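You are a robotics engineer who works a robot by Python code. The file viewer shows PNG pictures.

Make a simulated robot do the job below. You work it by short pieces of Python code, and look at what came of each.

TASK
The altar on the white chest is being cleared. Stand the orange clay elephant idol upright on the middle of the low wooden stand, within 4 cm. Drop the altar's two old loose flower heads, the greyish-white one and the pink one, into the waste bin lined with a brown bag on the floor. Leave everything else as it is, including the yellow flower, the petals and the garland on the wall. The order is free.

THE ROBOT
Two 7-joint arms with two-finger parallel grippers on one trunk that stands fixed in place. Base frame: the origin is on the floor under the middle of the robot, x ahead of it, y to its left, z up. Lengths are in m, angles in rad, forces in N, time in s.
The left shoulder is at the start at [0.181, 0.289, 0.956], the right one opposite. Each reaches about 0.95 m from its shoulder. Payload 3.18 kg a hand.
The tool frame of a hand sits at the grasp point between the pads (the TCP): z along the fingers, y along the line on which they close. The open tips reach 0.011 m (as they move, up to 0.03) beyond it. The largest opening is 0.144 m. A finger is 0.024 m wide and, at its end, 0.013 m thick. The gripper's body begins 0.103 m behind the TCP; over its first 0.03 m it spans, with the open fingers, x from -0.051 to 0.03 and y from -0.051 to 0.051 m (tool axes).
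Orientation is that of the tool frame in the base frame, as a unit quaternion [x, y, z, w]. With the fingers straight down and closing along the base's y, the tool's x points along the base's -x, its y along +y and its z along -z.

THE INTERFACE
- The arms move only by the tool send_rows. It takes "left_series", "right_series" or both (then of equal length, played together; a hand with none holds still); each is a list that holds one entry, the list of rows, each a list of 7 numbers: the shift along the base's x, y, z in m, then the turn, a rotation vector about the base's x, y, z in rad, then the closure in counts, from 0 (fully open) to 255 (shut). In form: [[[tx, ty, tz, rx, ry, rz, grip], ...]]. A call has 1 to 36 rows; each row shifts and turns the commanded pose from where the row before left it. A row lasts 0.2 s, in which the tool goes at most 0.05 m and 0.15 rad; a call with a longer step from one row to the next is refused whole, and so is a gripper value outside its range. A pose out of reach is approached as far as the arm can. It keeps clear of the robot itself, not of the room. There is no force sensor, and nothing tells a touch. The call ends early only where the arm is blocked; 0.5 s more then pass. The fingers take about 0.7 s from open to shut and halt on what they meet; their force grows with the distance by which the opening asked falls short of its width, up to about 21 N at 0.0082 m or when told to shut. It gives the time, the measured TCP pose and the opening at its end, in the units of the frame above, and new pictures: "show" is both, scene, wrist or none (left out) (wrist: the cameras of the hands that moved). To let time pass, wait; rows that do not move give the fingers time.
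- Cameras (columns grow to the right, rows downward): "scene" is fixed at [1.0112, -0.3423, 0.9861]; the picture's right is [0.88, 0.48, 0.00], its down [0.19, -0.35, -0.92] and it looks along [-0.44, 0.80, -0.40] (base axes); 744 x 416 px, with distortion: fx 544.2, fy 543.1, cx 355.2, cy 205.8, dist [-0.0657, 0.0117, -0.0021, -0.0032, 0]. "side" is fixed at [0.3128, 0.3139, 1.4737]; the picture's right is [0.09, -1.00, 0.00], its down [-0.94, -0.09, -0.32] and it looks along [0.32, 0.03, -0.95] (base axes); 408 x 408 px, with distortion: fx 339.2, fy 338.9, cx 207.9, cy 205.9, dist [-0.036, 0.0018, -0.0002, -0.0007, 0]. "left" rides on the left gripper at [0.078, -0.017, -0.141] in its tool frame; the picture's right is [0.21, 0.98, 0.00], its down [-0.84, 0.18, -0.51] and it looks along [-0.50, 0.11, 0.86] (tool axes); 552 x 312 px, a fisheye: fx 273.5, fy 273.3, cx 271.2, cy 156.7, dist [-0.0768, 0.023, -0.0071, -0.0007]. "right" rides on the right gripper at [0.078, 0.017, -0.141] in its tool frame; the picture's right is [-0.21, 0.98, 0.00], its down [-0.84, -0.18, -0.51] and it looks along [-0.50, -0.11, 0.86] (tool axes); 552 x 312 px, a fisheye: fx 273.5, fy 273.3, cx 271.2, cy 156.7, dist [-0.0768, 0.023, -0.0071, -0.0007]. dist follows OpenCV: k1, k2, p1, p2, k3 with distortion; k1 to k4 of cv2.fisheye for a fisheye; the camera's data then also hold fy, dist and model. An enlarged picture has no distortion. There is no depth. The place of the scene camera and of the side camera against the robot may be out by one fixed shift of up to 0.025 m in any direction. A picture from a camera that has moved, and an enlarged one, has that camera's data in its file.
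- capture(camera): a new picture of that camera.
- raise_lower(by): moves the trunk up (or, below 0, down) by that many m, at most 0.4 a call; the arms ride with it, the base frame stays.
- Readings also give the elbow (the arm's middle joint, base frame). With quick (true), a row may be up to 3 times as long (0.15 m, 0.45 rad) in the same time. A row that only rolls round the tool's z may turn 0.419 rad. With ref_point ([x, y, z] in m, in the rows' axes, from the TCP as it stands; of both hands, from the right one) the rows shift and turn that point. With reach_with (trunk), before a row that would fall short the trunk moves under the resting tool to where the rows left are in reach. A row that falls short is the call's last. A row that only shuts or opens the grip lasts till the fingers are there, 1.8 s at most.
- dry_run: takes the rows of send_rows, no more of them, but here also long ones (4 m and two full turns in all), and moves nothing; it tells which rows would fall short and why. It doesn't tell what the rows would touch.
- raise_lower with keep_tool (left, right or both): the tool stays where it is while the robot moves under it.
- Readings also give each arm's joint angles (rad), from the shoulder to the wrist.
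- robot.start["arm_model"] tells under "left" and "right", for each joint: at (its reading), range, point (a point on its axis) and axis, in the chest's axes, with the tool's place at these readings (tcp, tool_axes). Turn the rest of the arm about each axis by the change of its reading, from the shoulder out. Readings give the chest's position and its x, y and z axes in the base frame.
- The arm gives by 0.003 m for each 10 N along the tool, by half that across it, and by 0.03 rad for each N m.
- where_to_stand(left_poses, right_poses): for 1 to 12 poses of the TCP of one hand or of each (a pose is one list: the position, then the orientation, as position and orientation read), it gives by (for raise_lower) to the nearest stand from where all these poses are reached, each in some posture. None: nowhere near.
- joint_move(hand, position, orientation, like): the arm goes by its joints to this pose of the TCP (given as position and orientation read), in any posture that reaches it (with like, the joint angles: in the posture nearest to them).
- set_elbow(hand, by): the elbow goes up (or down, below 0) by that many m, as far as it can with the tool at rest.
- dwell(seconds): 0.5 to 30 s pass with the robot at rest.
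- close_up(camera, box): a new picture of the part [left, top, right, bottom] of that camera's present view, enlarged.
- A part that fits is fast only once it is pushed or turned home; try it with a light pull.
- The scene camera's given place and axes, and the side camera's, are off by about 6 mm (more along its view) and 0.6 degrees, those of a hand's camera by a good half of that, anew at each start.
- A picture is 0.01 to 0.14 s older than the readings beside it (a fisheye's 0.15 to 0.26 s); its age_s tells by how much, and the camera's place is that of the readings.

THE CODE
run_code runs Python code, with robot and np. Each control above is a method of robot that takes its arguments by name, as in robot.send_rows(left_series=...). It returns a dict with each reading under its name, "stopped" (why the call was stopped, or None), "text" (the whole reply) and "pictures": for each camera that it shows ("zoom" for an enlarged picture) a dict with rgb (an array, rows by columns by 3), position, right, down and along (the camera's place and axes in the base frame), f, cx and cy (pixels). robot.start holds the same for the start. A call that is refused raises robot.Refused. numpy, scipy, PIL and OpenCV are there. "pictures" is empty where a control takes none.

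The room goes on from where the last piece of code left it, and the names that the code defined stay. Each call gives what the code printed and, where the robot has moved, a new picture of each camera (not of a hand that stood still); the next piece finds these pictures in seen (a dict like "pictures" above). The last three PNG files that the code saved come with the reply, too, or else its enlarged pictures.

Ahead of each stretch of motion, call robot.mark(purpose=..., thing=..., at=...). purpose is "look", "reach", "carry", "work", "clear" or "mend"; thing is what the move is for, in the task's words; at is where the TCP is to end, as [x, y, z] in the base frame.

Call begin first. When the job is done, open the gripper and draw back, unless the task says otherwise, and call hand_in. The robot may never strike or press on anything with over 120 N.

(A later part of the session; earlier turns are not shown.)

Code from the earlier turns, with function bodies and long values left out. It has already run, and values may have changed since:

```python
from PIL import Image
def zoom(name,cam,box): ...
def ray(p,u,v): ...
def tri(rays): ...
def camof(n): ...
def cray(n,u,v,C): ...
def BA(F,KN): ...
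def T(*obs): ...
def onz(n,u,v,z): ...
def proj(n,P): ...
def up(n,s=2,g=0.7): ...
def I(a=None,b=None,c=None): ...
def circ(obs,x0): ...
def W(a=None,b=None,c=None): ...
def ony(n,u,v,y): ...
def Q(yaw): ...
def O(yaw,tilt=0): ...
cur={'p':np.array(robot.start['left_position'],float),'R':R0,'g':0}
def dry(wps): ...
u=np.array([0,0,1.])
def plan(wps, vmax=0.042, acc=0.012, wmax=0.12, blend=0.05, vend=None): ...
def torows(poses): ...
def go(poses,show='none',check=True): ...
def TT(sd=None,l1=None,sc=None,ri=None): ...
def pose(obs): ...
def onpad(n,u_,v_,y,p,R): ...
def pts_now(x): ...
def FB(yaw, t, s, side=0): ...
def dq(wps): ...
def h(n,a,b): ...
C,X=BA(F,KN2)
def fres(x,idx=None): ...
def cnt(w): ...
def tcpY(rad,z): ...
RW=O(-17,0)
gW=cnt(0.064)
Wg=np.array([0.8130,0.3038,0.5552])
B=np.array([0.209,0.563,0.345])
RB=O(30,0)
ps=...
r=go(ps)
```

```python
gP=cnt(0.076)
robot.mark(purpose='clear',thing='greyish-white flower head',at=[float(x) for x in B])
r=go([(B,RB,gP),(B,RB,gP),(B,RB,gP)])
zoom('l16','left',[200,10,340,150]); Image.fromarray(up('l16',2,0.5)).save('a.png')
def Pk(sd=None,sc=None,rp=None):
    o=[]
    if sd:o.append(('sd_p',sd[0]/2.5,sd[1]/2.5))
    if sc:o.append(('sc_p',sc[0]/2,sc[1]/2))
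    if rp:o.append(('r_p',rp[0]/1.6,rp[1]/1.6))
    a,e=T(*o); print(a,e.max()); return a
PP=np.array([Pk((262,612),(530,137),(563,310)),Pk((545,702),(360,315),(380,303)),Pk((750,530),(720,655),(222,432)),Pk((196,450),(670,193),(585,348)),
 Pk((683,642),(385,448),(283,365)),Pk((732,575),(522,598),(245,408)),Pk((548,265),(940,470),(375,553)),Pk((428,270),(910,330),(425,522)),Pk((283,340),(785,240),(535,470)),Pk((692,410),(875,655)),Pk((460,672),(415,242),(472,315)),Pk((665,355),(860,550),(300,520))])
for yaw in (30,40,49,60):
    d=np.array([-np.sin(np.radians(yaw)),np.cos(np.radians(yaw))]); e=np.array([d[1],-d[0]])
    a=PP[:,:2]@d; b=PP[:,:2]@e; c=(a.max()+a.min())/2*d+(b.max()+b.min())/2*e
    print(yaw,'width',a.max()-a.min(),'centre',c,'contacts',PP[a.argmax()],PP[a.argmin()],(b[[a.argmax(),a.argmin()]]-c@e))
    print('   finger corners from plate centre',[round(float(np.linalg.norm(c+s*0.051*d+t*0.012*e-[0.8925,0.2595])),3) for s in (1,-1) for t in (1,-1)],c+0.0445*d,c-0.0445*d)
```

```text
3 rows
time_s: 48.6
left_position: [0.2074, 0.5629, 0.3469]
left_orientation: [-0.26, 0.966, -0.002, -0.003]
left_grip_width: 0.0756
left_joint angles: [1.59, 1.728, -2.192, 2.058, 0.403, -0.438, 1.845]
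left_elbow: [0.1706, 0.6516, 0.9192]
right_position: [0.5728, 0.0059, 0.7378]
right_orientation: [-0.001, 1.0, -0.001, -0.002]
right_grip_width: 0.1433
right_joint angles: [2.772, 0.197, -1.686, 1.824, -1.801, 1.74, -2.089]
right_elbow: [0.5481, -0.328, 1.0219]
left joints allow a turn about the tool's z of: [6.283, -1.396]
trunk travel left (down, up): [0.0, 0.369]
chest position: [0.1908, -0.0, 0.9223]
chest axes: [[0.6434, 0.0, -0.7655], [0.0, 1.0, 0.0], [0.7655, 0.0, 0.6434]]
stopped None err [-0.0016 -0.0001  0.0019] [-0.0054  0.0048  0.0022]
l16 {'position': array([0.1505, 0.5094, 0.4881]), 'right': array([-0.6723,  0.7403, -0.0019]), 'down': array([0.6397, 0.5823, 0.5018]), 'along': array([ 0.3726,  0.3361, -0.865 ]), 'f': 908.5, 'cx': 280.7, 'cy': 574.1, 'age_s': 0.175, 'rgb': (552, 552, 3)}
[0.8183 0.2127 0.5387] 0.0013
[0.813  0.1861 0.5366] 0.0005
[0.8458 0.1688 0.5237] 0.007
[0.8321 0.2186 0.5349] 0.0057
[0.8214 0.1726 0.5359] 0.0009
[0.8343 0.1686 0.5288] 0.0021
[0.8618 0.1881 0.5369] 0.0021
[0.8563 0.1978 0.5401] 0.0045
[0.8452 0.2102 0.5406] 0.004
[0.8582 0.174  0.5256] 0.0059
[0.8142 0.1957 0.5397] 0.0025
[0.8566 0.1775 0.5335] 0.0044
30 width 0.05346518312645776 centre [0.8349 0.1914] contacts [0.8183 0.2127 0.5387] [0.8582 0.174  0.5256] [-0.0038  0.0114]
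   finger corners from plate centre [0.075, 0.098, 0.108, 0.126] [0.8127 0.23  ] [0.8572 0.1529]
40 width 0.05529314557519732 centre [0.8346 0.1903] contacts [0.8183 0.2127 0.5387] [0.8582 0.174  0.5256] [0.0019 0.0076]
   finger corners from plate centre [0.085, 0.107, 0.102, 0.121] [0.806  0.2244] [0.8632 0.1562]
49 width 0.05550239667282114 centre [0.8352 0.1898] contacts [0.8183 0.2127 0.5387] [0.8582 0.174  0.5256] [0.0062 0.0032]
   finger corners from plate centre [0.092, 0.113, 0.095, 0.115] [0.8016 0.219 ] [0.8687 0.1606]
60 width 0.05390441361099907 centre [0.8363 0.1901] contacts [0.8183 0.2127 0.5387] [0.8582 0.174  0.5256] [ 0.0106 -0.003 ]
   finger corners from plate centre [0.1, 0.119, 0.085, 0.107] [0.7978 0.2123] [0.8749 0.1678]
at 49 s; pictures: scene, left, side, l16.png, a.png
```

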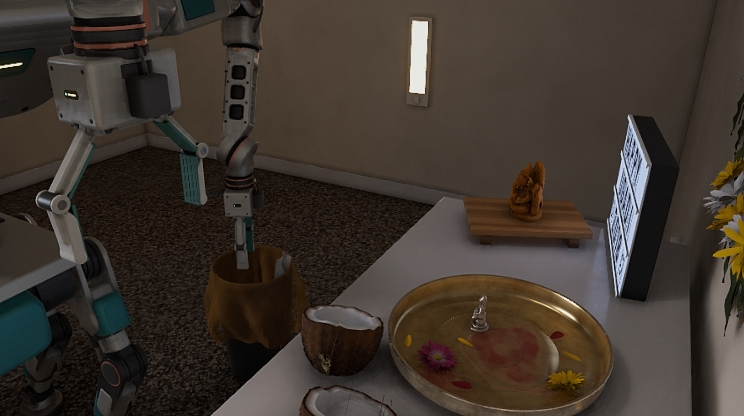

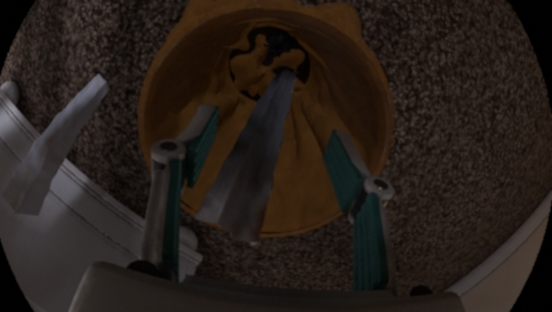

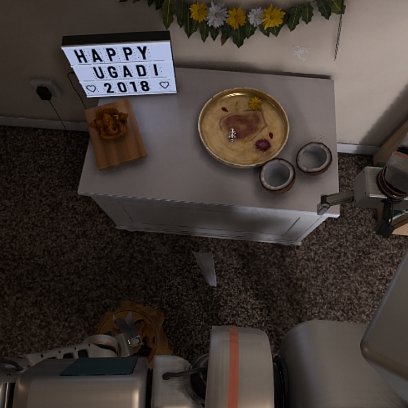

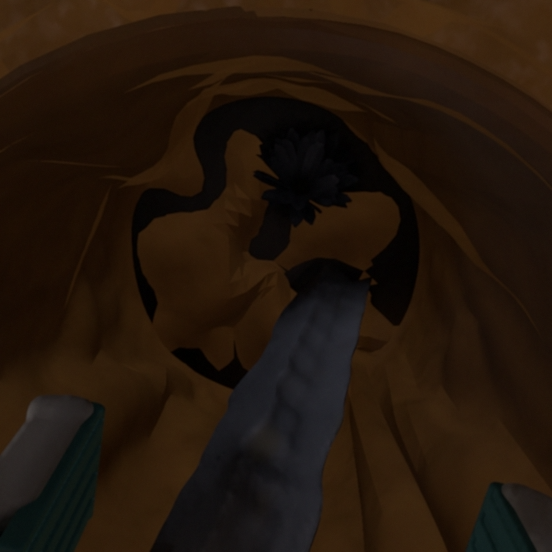

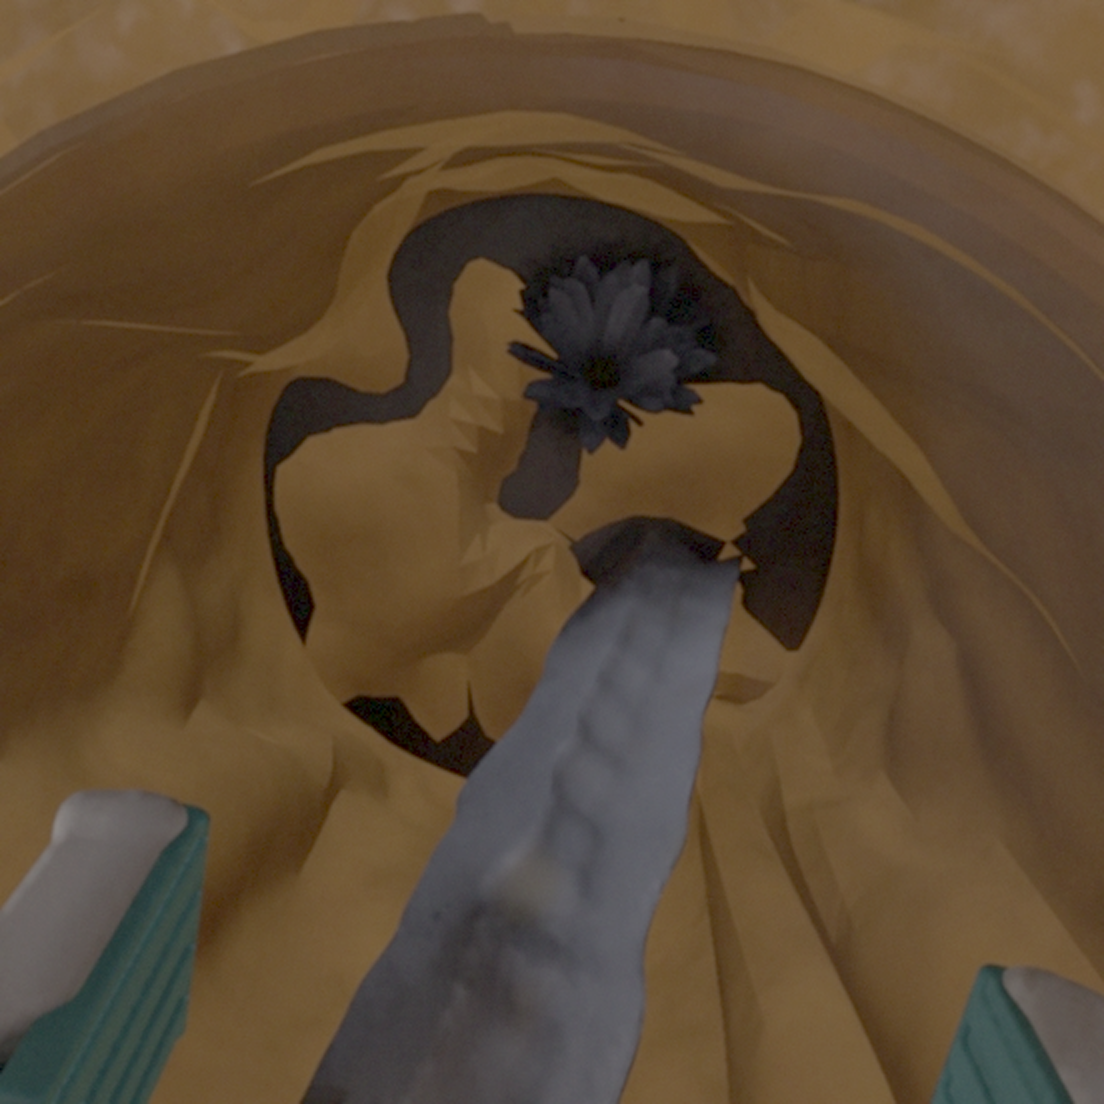

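```python
scp=[(530,137),(555,183),(445,226),(415,242),(360,315),(402,365),(385,448),(455,513),(522,598),(592,602),(720,655),(795,622),(875,655),(912,560),(985,520),(940,470),(938,385),(910,330),(838,258),(785,240),(735,213),(670,193),(860,550),(760,560),(668,587),(590,523),(514,425),(443,315)]
sdp=[(196,450),(224,487),(225,540),(262,612),(315,600),(415,650),(460,672),(545,702),(608,643),(683,642),(732,575),(750,530),(713,492),(712,468),(692,410),(665,355),(622,322),(592,308),(548,265),(428,270),(335,308),(283,340),(247,397),(237,408),(252,440),(268,540),(328,560),(365,572),(440,622),(508,628),(612,572),(668,522)]
sdp=np.array(sdp,float)
good=[]
for a in scp:
    c=[]
    for b in sdp:
        P,e=T(('sd_p',(b[0]-0.75)/2.5,(b[1]-0.75)/2.5),('sc_p',(a[0]-0.5)/2,(a[1]-0.5)/2))
        rr=np.hypot(*(P[:2]-[0.838,0.193]))
        if e[0]<0.0006 and 0.522<P[2]<0.552 and 0.017<rr<0.034: c.append((tuple(b.astype(int)),P,e[0]))
    print(a,[(f'{x[0][0]},{x[0][1]}',x[1].tolist()) for x in c])
```

```text
(530, 137) [('315,600', [0.8188, 0.2091, 0.5417]), ('365,572', [0.8204, 0.2048, 0.5451])]
(555, 183) [('315,600', [0.8212, 0.2088, 0.5378]), ('365,572', [0.8228, 0.2045, 0.5413])]
(445, 226) []
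(415, 242) [('460,672', [0.8142, 0.1945, 0.5386])]
(360, 315) [('545,702', [0.813, 0.1859, 0.5364])]
(402, 365) [('608,643', [0.8192, 0.1802, 0.5376]), ('732,575', [0.823, 0.17, 0.5463])]
(385, 448) [('683,642', [0.8212, 0.1726, 0.5353])]
(455, 513) [('608,643', [0.8255, 0.1785, 0.526]), ('732,575', [0.8292, 0.1681, 0.5351])]
(522, 598) [('750,530', [0.8364, 0.1658, 0.5311])]
(592, 602) [('713,492', [0.841, 0.1694, 0.5299]), ('668,522', [0.8395, 0.1733, 0.5263])]
(720, 655) [('692,410', [0.8515, 0.1714, 0.5273])]
(795, 622) [('665,355', [0.8561, 0.1749, 0.53])]
(875, 655) [('622,322', [0.8618, 0.1787, 0.5261])]
(912, 560) []
(985, 520) [('428,270', [0.8648, 0.198, 0.5272])]
(940, 470) []
(938, 385) [('428,270', [0.8589, 0.1995, 0.5376]), ('335,308', [0.8571, 0.2075, 0.5314]), ('283,340', [0.8556, 0.2121, 0.5275])]
(910, 330) [('428,270', [0.8562, 0.2, 0.542]), ('335,308', [0.8543, 0.2079, 0.5359]), ('283,340', [0.8527, 0.2125, 0.532])]
(838, 258) [('247,397', [0.8448, 0.2159, 0.5341]), ('237,408', [0.8443, 0.2169, 0.5332])]
(785, 240) [('252,440', [0.84, 0.2153, 0.5345])]
(735, 213) [('224,487', [0.8348, 0.2177, 0.5339])]
(670, 193) [('225,540', [0.8289, 0.2173, 0.534])]
(860, 550) [('592,308', [0.8588, 0.1826, 0.5329])]
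(760, 560) [('665,355', [0.853, 0.1754, 0.5348])]
(668, 587) []
(590, 523) [('712,468', [0.8399, 0.1707, 0.5366])]
(514, 425) [('713,492', [0.8329, 0.1714, 0.5434]), ('668,522', [0.8314, 0.1752, 0.54])]
(443, 315) [('460,672', [0.8175, 0.1938, 0.5327])]
at 49 s; pictures: none, as the robot has not moved
```

```python
print('plate',circ([('sd_plate',31,200),('sd_plate',200,46),('sd_plate',366,195),('sd_plate',100,73),('sd_plate',300,85),('sd_plate',195,337),('sd_plate',80,293),
 ('sc_plate',37,165),('sc_plate',270,25),('sc_plate',654,255),('sc_plate',100,65),('sc_plate',500,78),('sc_plate',450,401),('sc_plate',200,347)],[0.89,0.26,0.55,0.14]))
for uv in [(1000,468),(700,470),(400,600)]:
    P=onz('sc_w13',uv[0]/2,uv[1]/2,0.522); print(P,np.hypot(P[0]-0.8935,P[1]-0.259))
RP=O(23,0); dP=RP.apply([0,1,0]); gP=cnt(0.068)
Pg=np.array([0.8372,0.1928,0.5535])+0.002*dP
robot.mark(purpose='reach',thing='pink flower head',at=[float(x) for x in Pg])
ps=plan([(np.array([0.215,0.56,0.46]),RB,cur['g']),(np.array([0.56,0.41,0.645]),O(27,0),gP),(Pg+np.array([-0.004,0.003,0.10]),RP,gP),(Pg+0.055*u,RP,gP)],vmax=0.047,acc=0.012,vend=0.008,blend=[0.07,0.12,0.04])
for q,S_,g in ps[::2]: print(q,g)
r=go(ps)
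if r:
    zoom('l17','left',[190,40,370,220]); zoom('sc_p17','scene',[380,280,500,400])
    Image.fromarray(up('l17',2,0.6)).save('a.png');Image.fromarray(up('sc_p17',2,0.6)).save('b.png')
    for k in ('pink','rpA'): print(k,proj('l17',X[k])[0].round()*2)
```

```text
plate (array([0.8935, 0.2587, 0.5497, 0.1406]), array([-0.0002,  0.0015,  0.0013, -0.0012, -0.0031, -0.0009,  0.0002,
        0.0002,  0.0001,  0.0006,  0.0007,  0.0003,  0.0019, -0.0014]))
[0.8538 0.3758 0.522 ] 0.1233625956276861
[0.8061 0.348  0.522 ] 0.12473876702934009
[0.7745 0.2831 0.522 ] 0.12141585563673304
[0.2093 0.5629 0.3506] 120.0
[0.2116 0.5617 0.395 ] 120.0
[0.2421 0.5482 0.4691] 121.0
[0.3141 0.5169 0.5131] 124.0
[0.3883 0.4846 0.5529] 127.0
[0.4626 0.4523 0.5928] 130.0
[0.5376 0.4148 0.6257] 133.0
[0.6122 0.3676 0.6441] 134.0
[0.684  0.3133 0.6489] 134.0
[0.7551 0.2579 0.6511] 134.0
[0.8134 0.2125 0.6518] 134.0
[0.8351 0.1956 0.6234] 134.0
[0.8364 0.1946 0.6085] 134.0
25 rows
time_s: 54.2
left_position: [0.8365, 0.1955, 0.609]
left_orientation: [-0.199, 0.98, -0.001, -0.001]
left_grip_width: 0.0689
left_joint angles: [2.058, 0.232, -0.862, 1.019, 1.768, -2.325, 1.817]
left_elbow: [0.5456, 0.3496, 0.7888]
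right_position: [0.5728, 0.0059, 0.738]
right_orientation: [-0.001, 1.0, -0.001, -0.001]
right_grip_width: 0.1433
right_joint angles: [2.777, 0.197, -1.684, 1.826, -1.801, 1.744, -2.089]
right_elbow: [0.5519, -0.3306, 1.0214]
left joints allow a turn about the tool's z of: [4.712, -1.222]
trunk travel left (down, up): [0.0, 0.369]
chest position: [0.1907, 0.0002, 0.9215]
chest axes: [[0.6403, 0.0, -0.7682], [0.0, 1.0, 0.0], [0.7682, 0.0, 0.6403]]
stopped None err [0.0001 0.0009 0.0005] [-0.0024  0.0016 -0.0008]
l17 {'position': array([0.772 , 0.1513, 0.7502]), 'right': array([-0.5734,  0.8193, -0.0006]), 'down': array([0.7068, 0.4952, 0.5052]), 'along': array([ 0.4141,  0.2893, -0.863 ]), 'f': 734.9, 'cx': 246.0, 'cy': 364.4, 'age_s': 0.179, 'rgb': (552, 552, 3)}
sc_p17 {'position': array([ 1.0112, -0.3423,  0.9861]), 'right': array([0.8762, 0.482 , 0.    ]), 'down': array([ 0.1916, -0.3483, -0.9176]), 'along': array([-0.4423,  0.804 , -0.3975]), 'f': 1836.3, 'cx': 80.9, 'cy': -251.5, 'age_s': 0.081, 'rgb': (417, 744, 3)}
pink [486. 460.]
rpA [216. 564.]
at 54 s; pictures: scene, left, side, sc_p17.png, a.png, b.png
```

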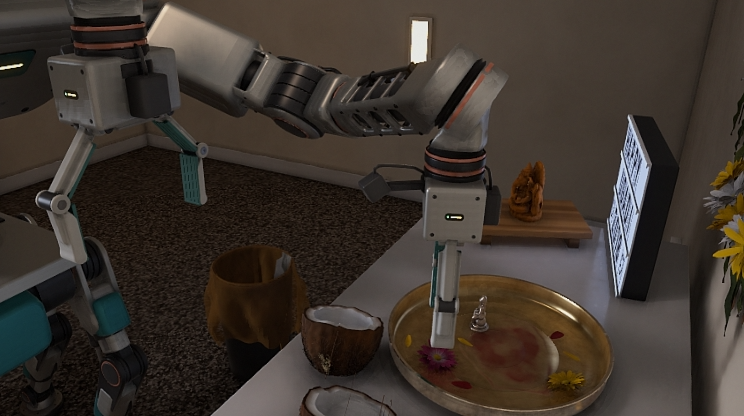

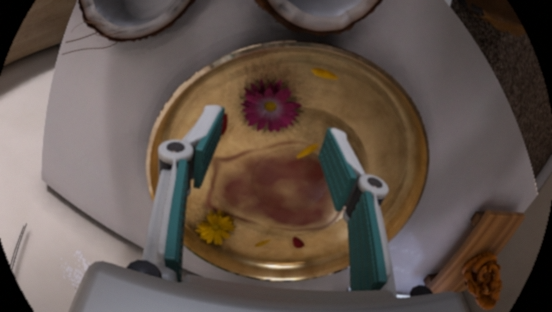

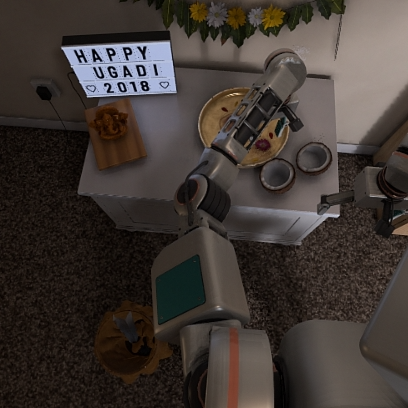

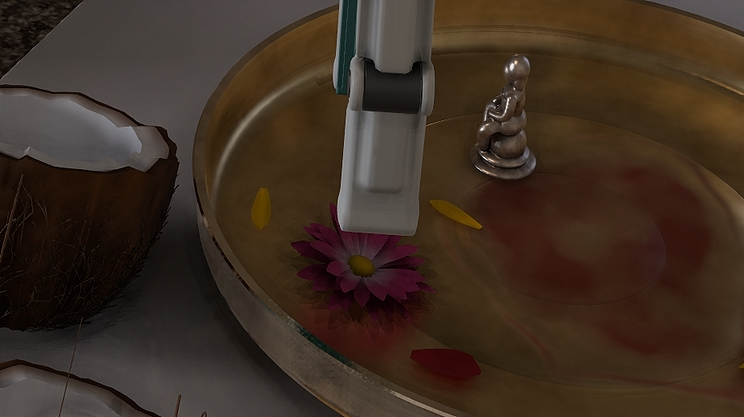

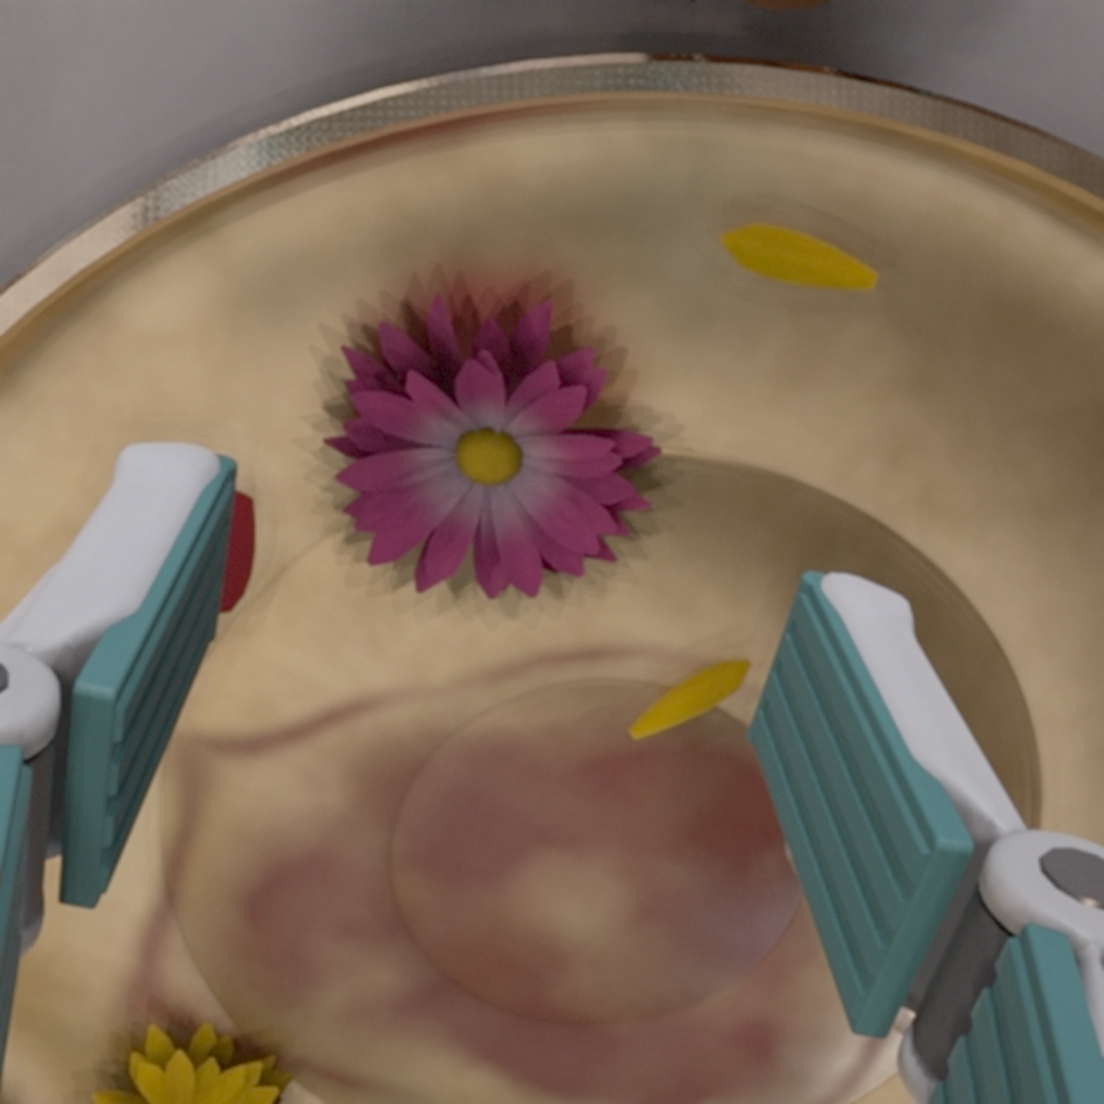

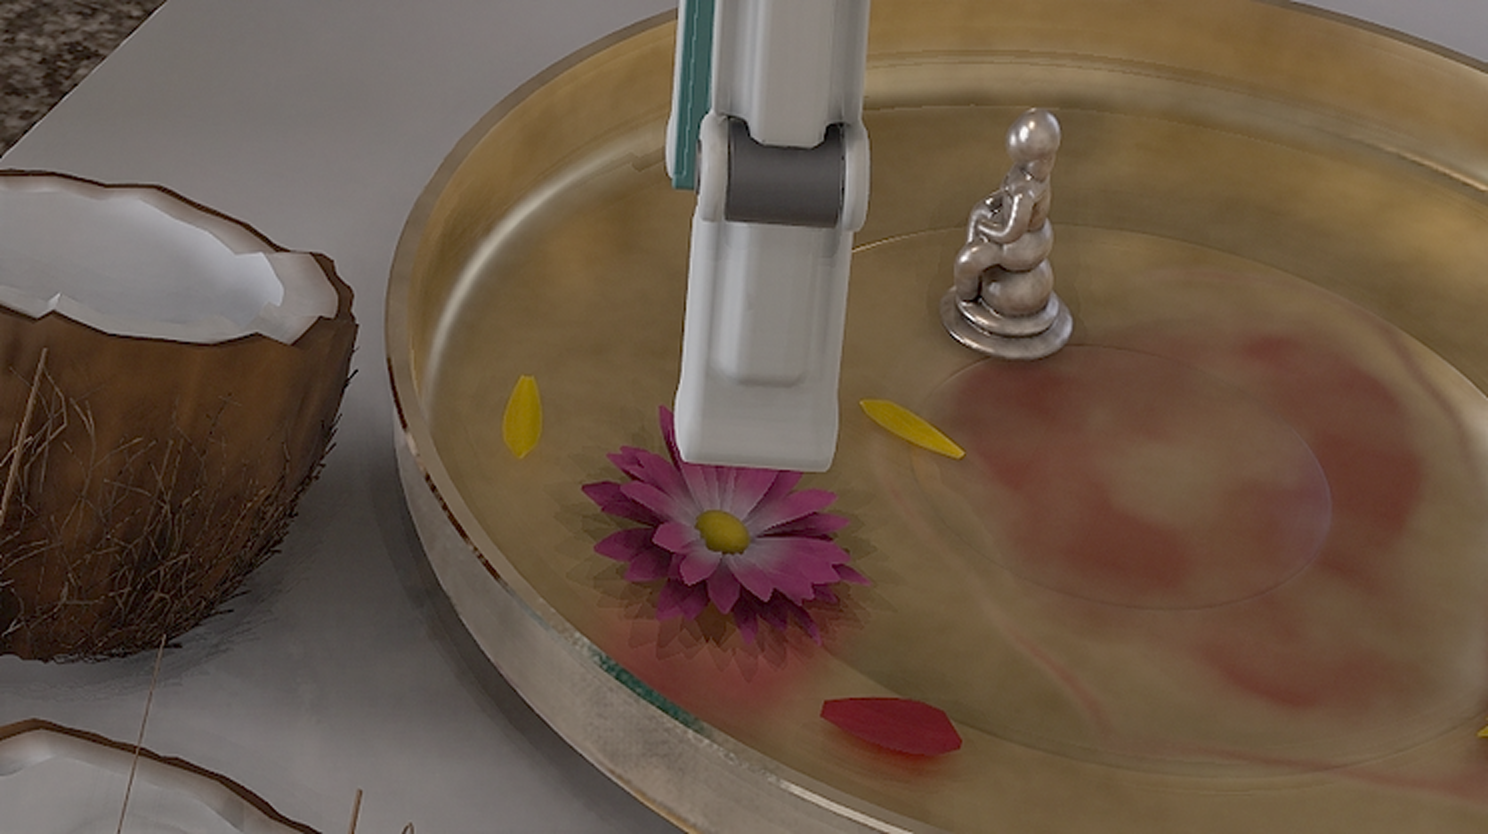

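```python
for uv,z in [((325,441),0.5273),((337,477),0.535),((343,348),0.531),((345,512),0.530),((661,452),0.5387),((652,505),0.534),((614,558),0.534)]:
    P=onz('l17',uv[0]/2,uv[1]/2,z); print(uv,P,RP.inv().apply(P-Pg)[:2])
Pg2=Pg+np.array([0,-0.0012,0.0003])
ps=plan([(Pg2,RP,gP)],vmax=0.016,acc=0.008,vend=0.004)
ps+=[(Pg2,RP,gP),(Pg2,RP,gP+15),(Pg2,RP,gP+32),(Pg2,RP,255)]
r=go(ps)
zoom('l18','left',[190,40,370,220]); w0=r['left_grip_width']
if 0.04<w0<0.06:
    robot.mark(purpose='carry',thing='pink flower head',at=[float(x) for x in B])
    r=go(plan([(Pg2+np.array([-0.004,0.006,0.065]),RP,255)],vmax=0.025,acc=0.01))
    zoom('l19','left',[190,40,370,220]); zoom('sc_p19','scene',[380,260,520,400])
    Image.fromarray(np.hstack([up('l18',1.4,0.6),up('l19',1.4,0.6)])).save('a.png');Image.fromarray(up('sc_p19',2,0.6)).save('b.png')
```

```text
(325, 441) [0.851  0.1719 0.5273] [-0.0045 -0.0266]
(337, 477) [0.852  0.1756 0.535 ] [-0.0069 -0.0236]
(343, 348) [0.836  0.1662 0.531 ] [ 0.0115 -0.026 ]
(345, 512) [0.8581 0.1803 0.53  ] [-0.0144 -0.0217]
(661, 452) [0.82   0.2121 0.5387] [0.0083 0.0225]
(652, 505) [0.8285 0.2177 0.534 ] [-0.0017  0.0243]
(614, 558) [0.8389 0.2183 0.534 ] [-0.0115  0.0208]
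11 rows
time_s: 57.4
left_position: [0.8364, 0.1923, 0.5532]
left_orientation: [-0.199, 0.98, -0.001, -0.002]
left_grip_width: 0.0504
left_joint angles: [1.988, 0.213, -0.866, 0.976, 1.625, -2.182, 1.698]
left_elbow: [0.537, 0.3413, 0.7638]
right_position: [0.5728, 0.0059, 0.7378]
right_orientation: [-0.001, 1.0, -0.001, -0.002]
right_grip_width: 0.1433
right_joint angles: [2.777, 0.197, -1.684, 1.826, -1.801, 1.744, -2.089]
right_elbow: [0.5519, -0.3306, 1.0214]
left joints allow a turn about the tool's z of: [4.712, -1.222]
trunk travel left (down, up): [0.0, 0.369]
chest position: [0.1907, 0.0002, 0.9214]
chest axes: [[0.6401, 0.0, -0.7683], [0.0, 1.0, 0.0], [0.7683, 0.0, 0.6401]]
stopped None err [-0.     -0.0011 -0.0006] [-0.0028  0.0035 -0.0008]
l18 {'position': array([0.7697, 0.1485, 0.6949]), 'right': array([-0.5752,  0.8181, -0.0006]), 'down': array([0.7049, 0.4961, 0.507 ]), 'along': array([ 0.415 ,  0.2912, -0.862 ]), 'f': 734.9, 'cx': 246.0, 'cy': 364.4, 'age_s': 0.167, 'rgb': (552, 552, 3)}
6 rows
time_s: 59.1
left_position: [0.8326, 0.1983, 0.6182]
left_orientation: [-0.199, 0.98, -0.001, -0.002]
left_grip_width: 0.0504
left_joint angles: [2.066, 0.253, -0.871, 1.058, 1.819, -2.363, 1.864]
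left_elbow: [0.5449, 0.353, 0.79]
right_position: [0.5728, 0.0059, 0.7377]
right_orientation: [-0.001, 1.0, -0.001, -0.002]
right_grip_width: 0.1433
right_joint angles: [2.777, 0.197, -1.684, 1.826, -1.801, 1.744, -2.089]
right_elbow: [0.5519, -0.3306, 1.0214]
left joints allow a turn about the tool's z of: [4.887, -1.222]
trunk travel left (down, up): [0.0, 0.369]
chest position: [0.1907, 0.0002, 0.9214]
chest axes: [[0.6401, 0.0, -0.7683], [0.0, 1.0, 0.0], [0.7683, 0.0, 0.6401]]
stopped None err [ 0.0002 -0.0011 -0.0006] [-0.0028  0.0035 -0.0008]
l19 {'position': array([0.7674, 0.1526, 0.7608]), 'right': array([-0.5756,  0.8177, -0.0009]), 'down': array([0.7058, 0.4974, 0.5043]), 'along': array([ 0.4129,  0.2897, -0.8635]), 'f': 734.9, 'cx': 246.0, 'cy': 364.4, 'age_s': 0.159, 'rgb': (552, 552, 3)}
sc_p19 {'position': array([ 1.0112, -0.3423,  0.9861]), 'right': array([0.8762, 0.482 , 0.    ]), 'down': array([ 0.1916, -0.3483, -0.9176]), 'along': array([-0.4423,  0.804 , -0.3975]), 'f': 1575.1, 'cx': 92.5, 'cy': -157.5, 'age_s': 0.129, 'rgb': (417, 744, 3)}
at 59 s; pictures: scene, left, side, sc_p19.png, a.png, b.png
```

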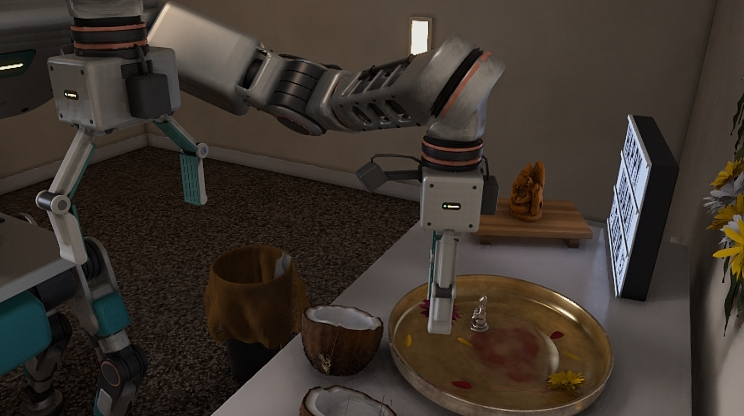

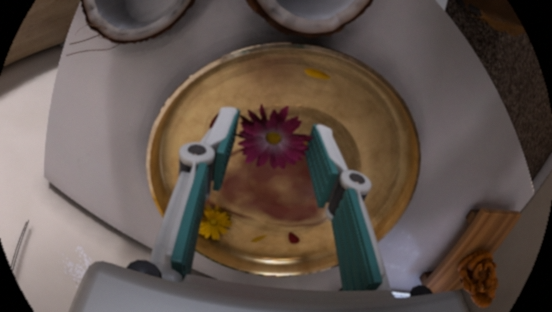

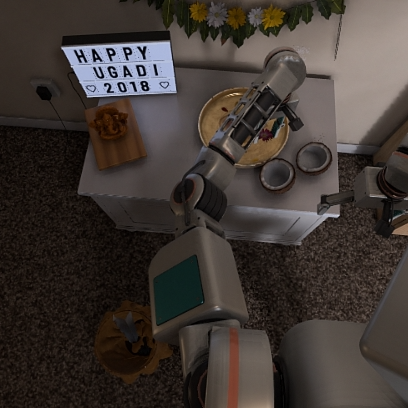

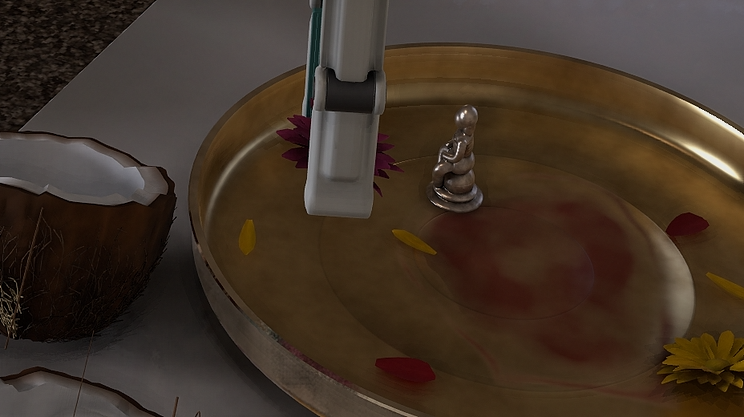

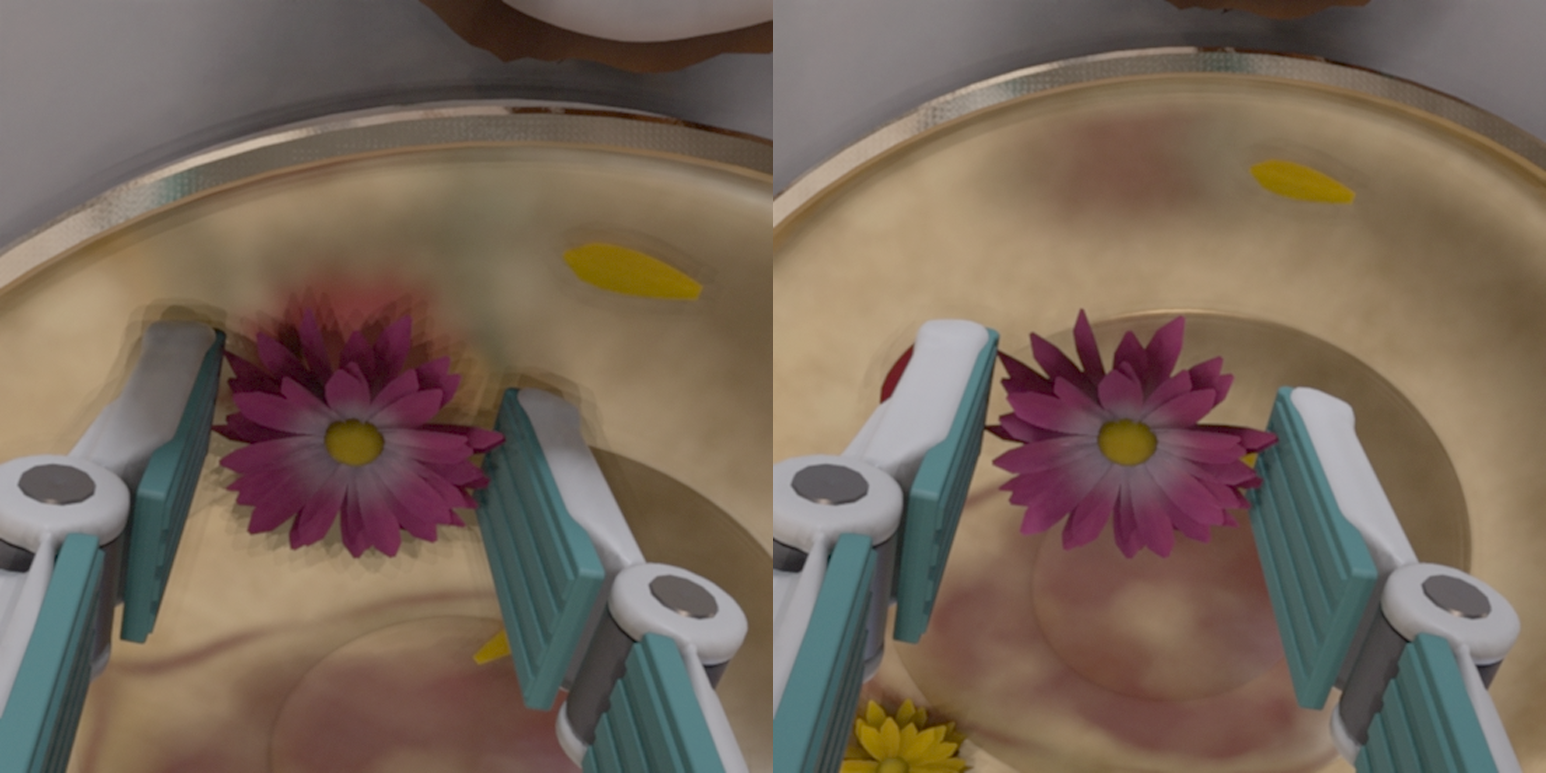

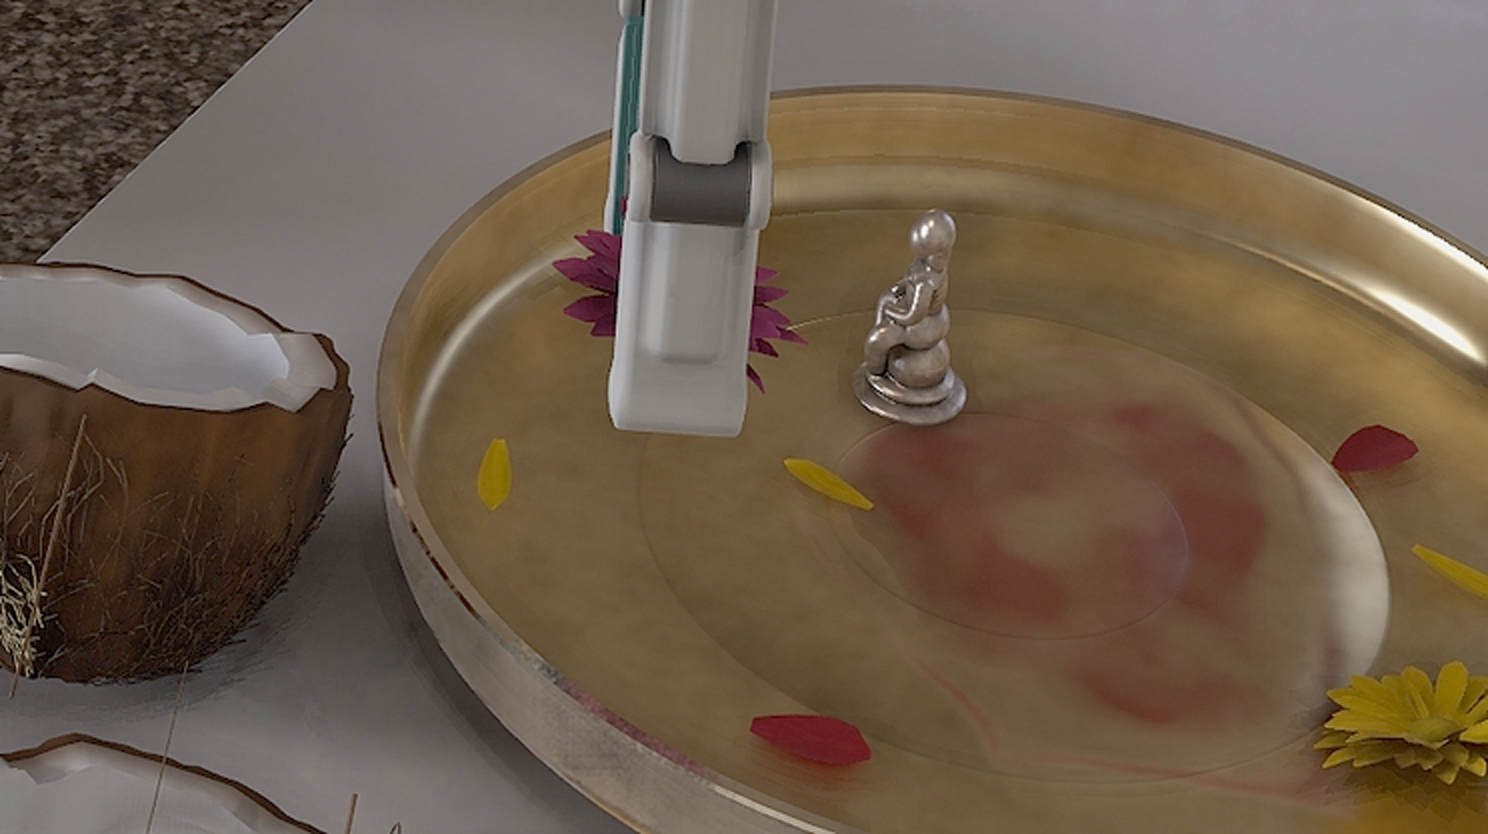

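```python
ps=plan([(np.array([0.58,0.42,0.63]),O(25,0),255),(np.array([0.215,0.561,0.46]),RB,255),(B,RB,255)],vmax=0.045,acc=0.011,vend=0.008,blend=[0.12,0.08])
r=go(ps)
if r and not r['stopped'] and abs(r['left_grip_width']-0.0504)<0.004 and np.linalg.norm(np.array(r['left_position'])-B)<0.01:
    zoom('l20','left',[120,10,430,280])
    robot.mark(purpose='clear',thing='pink flower head',at=[0.24,0.56,0.52])
    r=go([(B,RB,cnt(0.09))]*3)
    zoom('l21','left',[200,10,340,150])
    Image.fromarray(up('l20',1.5,0.55)).save('a.png');Image.fromarray(up('l21',2,0.5)).save('b.png')
```

```text
24 rows
time_s: 64.4
left_position: [0.2075, 0.5641, 0.344]
left_orientation: [-0.259, 0.966, 0.0, 0.0]
left_grip_width: 0.0499
left_joint angles: [1.585, 1.73, -2.189, 2.059, 0.37, -0.438, 1.871]
left_elbow: [0.1689, 0.6526, 0.9176]
right_position: [0.5729, 0.0059, 0.7378]
right_orientation: [-0.001, 1.0, -0.001, -0.002]
right_grip_width: 0.1433
right_joint angles: [2.78, 0.197, -1.682, 1.826, -1.801, 1.745, -2.089]
right_elbow: [0.5482, -0.3294, 1.021]
left joints allow a turn about the tool's z of: [6.283, -1.396]
trunk travel left (down, up): [0.0, 0.369]
chest position: [0.1908, -0.0002, 0.9217]
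chest axes: [[0.6384, 0.0, -0.7697], [0.0, 1.0, 0.0], [0.7697, 0.0, 0.6384]]
stopped None err [-0.0015  0.0011 -0.001 ] [0.     0.     0.0003]
l20 {'position': array([0.149 , 0.5105, 0.4867]), 'right': array([-0.6697,  0.7427,  0.0003]), 'down': array([0.6404, 0.5772, 0.5067]), 'along': array([ 0.3761,  0.3395, -0.8622]), 'f': 357.6, 'cx': 266.2, 'cy': 302.6, 'age_s': 0.168, 'rgb': (552, 552, 3)}
3 rows
time_s: 65.6
left_position: [0.2076, 0.5636, 0.3442]
left_orientation: [-0.259, 0.966, 0.0, 0.0]
left_grip_width: 0.0899
left_joint angles: [1.585, 1.73, -2.189, 2.061, 0.37, -0.44, 1.873]
left_elbow: [0.1689, 0.6526, 0.9176]
right_position: [0.5728, 0.0059, 0.7378]
right_orientation: [-0.001, 1.0, -0.001, -0.002]
right_grip_width: 0.1433
right_joint angles: [2.78, 0.197, -1.682, 1.826, -1.801, 1.745, -2.089]
right_elbow: [0.5484, -0.3289, 1.0194]
left joints allow a turn about the tool's z of: [6.283, -1.396]
trunk travel left (down, up): [0.0, 0.369]
chest position: [0.1908, -0.0002, 0.9217]
chest axes: [[0.6384, 0.0, -0.7697], [0.0, 1.0, 0.0], [0.7697, 0.0, 0.6384]]
stopped None err [-0.0014  0.0006 -0.0008] [0.     0.     0.0003]
l21 {'position': array([0.1491, 0.51  , 0.4868]), 'right': array([-0.6695,  0.7428,  0.0005]), 'down': array([0.6405, 0.577 , 0.5068]), 'along': array([ 0.3762,  0.3396, -0.8621]), 'f': 908.5, 'cx': 280.7, 'cy': 574.1, 'age_s': 0.179, 'rgb': (552, 552, 3)}
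at 66 s; pictures: scene, left, side, l21.png, a.png, b.png
```

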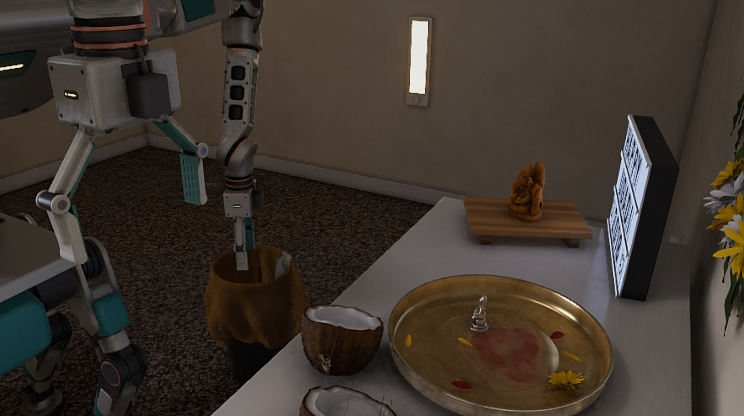

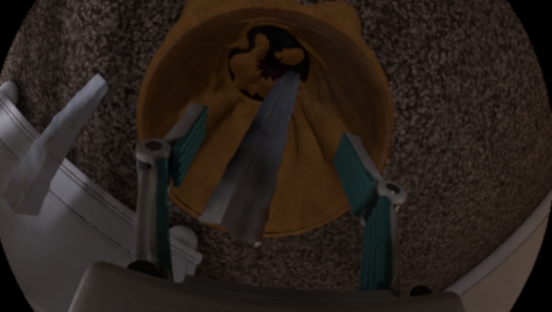

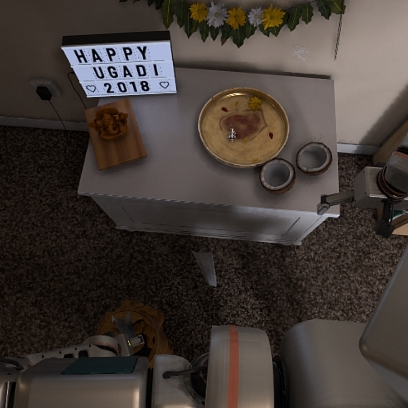

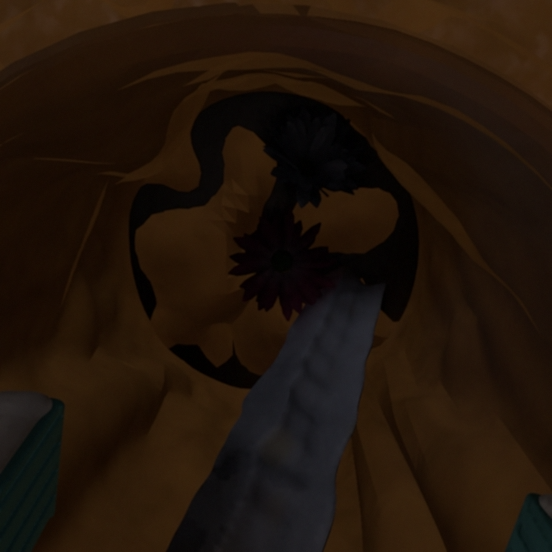

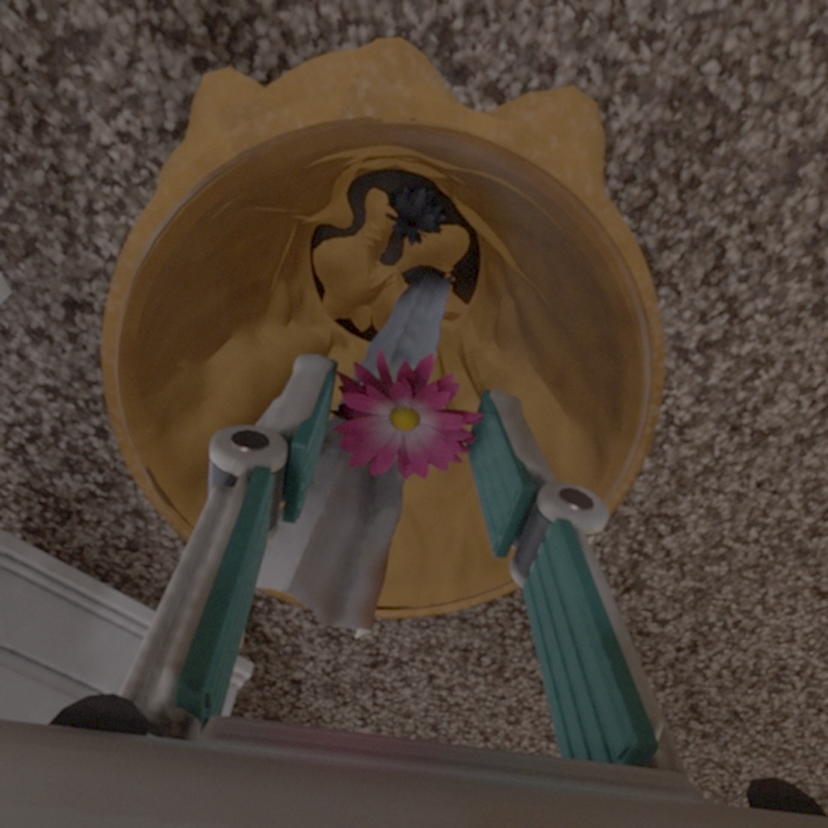

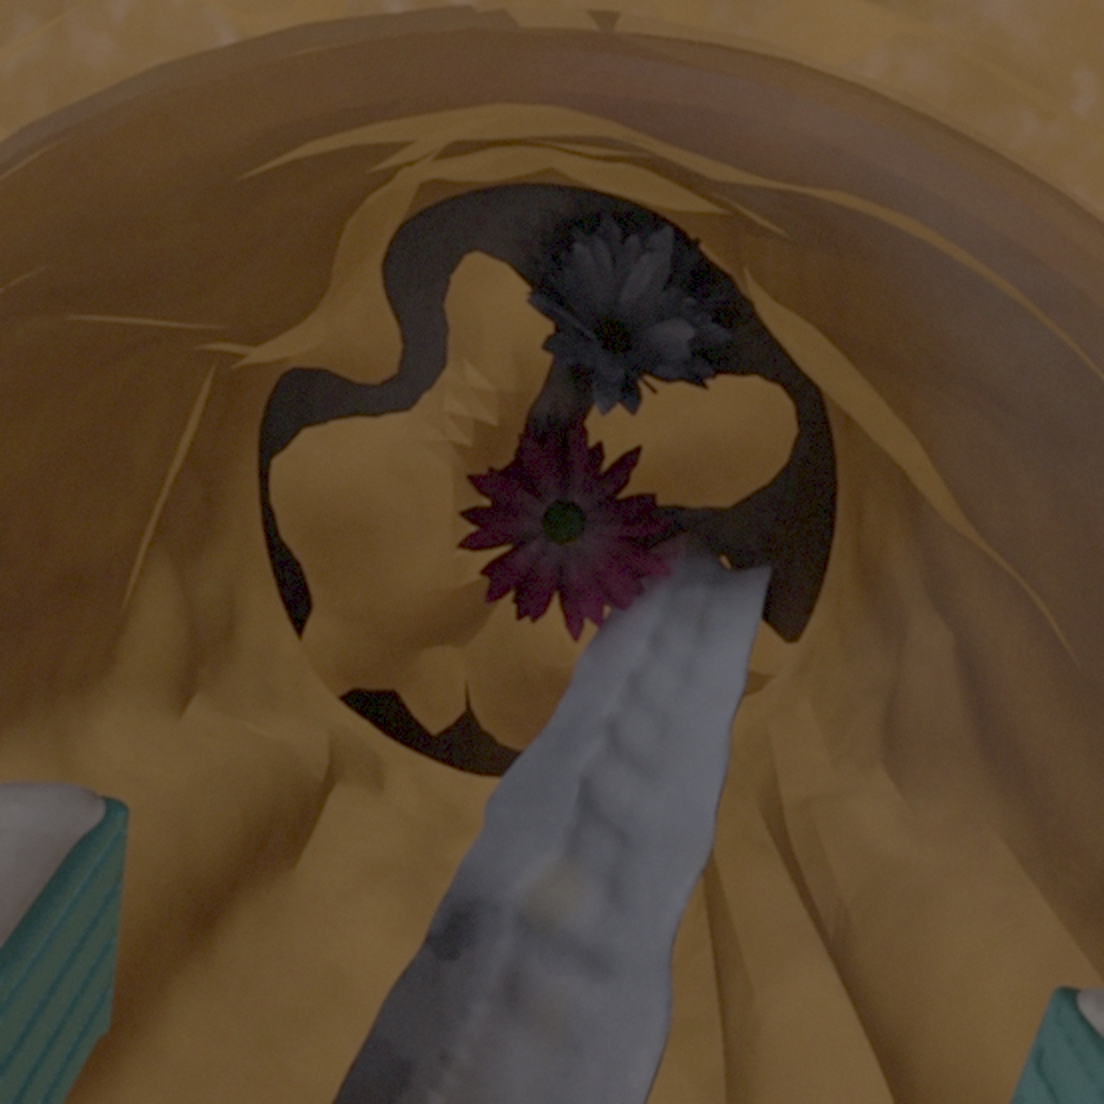

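```python
r=go(plan([(np.array([0.24,0.56,0.52]),RB,0)],vmax=0.04,acc=0.012))
zoom('sd_fin','side',[70,85,160,175]); zoom('sc_fin','scene',[450,140,610,255]); zoom('sc_fin2','scene',[400,265,620,415]); zoom('sc_fin3','scene',[465,290,565,395]); zoom('l22','left',[215,0,325,110])
Image.fromarray(up('sd_fin',2.5)).save('a.png');Image.fromarray(np.vstack([up('sc_plate',1.3),up('sc_fin2',1.3)])).save('b.png');Image.fromarray(np.hstack([up('sc_fin',1.3)[:540],up('l22',1,0.45)[:540]])).save('c.png')
```

```text
8 rows
time_s: 68.7
left_position: [0.2398, 0.5594, 0.5202]
left_orientation: [-0.259, 0.966, 0.001, 0.0]
left_grip_width: 0.1423
left_joint angles: [1.152, 2.22, -1.583, 2.428, 1.014, -0.393, 1.302]
left_elbow: [0.1512, 0.596, 1.0954]
right_position: [0.5728, 0.0059, 0.7378]
right_orientation: [-0.001, 1.0, -0.001, -0.002]
right_grip_width: 0.1433
right_joint angles: [2.775, 0.197, -1.686, 1.824, -1.801, 1.742, -2.089]
right_elbow: [0.5484, -0.3289, 1.0194]
left joints allow a turn about the tool's z of: [6.283, -1.92]
trunk travel left (down, up): [0.0, 0.369]
chest position: [0.1907, -0.0002, 0.9225]
chest axes: [[0.6416, 0.0, -0.767], [0.0, 1.0, 0.0], [0.767, 0.0, 0.6416]]
stopped None err [-0.0002 -0.0006  0.0002] [0.0019 0.0005 0.0003]
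sd_fin {'position': array([0.3128, 0.3139, 1.4737]), 'right': array([ 0.0921, -0.9957,  0.    ]), 'down': array([-0.9432, -0.0873, -0.3205]), 'along': array([ 0.3192,  0.0295, -0.9472]), 'f': 1515.1, 'cx': 621.9, 'cy': 546.0, 'age_s': 0.086, 'rgb': (408, 408, 3)}
sc_fin {'position': array([ 1.0112, -0.3423,  0.9861]), 'right': array([0.8762, 0.482 , 0.    ]), 'down': array([ 0.1916, -0.3483, -0.9176]), 'along': array([-0.4423,  0.804 , -0.3975]), 'f': 1933.4, 'cx': -259.0, 'cy': 237.5, 'age_s': 0.084, 'rgb': (417, 744, 3)}
sc_fin2 {'position': array([ 1.0112, -0.3423,  0.9861]), 'right': array([0.8762, 0.482 , 0.    ]), 'down': array([ 0.1916, -0.3483, -0.9176]), 'along': array([-0.4423,  0.804 , -0.3975]), 'f': 1444.3, 'cx': -51.0, 'cy': -158.0, 'age_s': 0.084, 'rgb': (417, 744, 3)}
sc_fin3 {'position': array([ 1.0112, -0.3423,  0.9861]), 'right': array([0.8762, 0.482 , 0.    ]), 'down': array([ 0.1916, -0.3483, -0.9176]), 'along': array([-0.4423,  0.804 , -0.3975]), 'f': 2077.9, 'cx': -249.8, 'cy': -324.6, 'age_s': 0.084, 'rgb': (417, 744, 3)}
l22 {'position': array([0.1799, 0.5045, 0.6621]), 'right': array([-0.6709,  0.7415,  0.0029]), 'down': array([0.6392, 0.5763, 0.5092]), 'along': array([ 0.3759,  0.3434, -0.8607]), 'f': 1087.6, 'cx': 281.9, 'cy': 740.1, 'age_s': 0.182, 'rgb': (552, 552, 3)}
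at 69 s; pictures: scene, left, side, a.png, b.png, c.png
```

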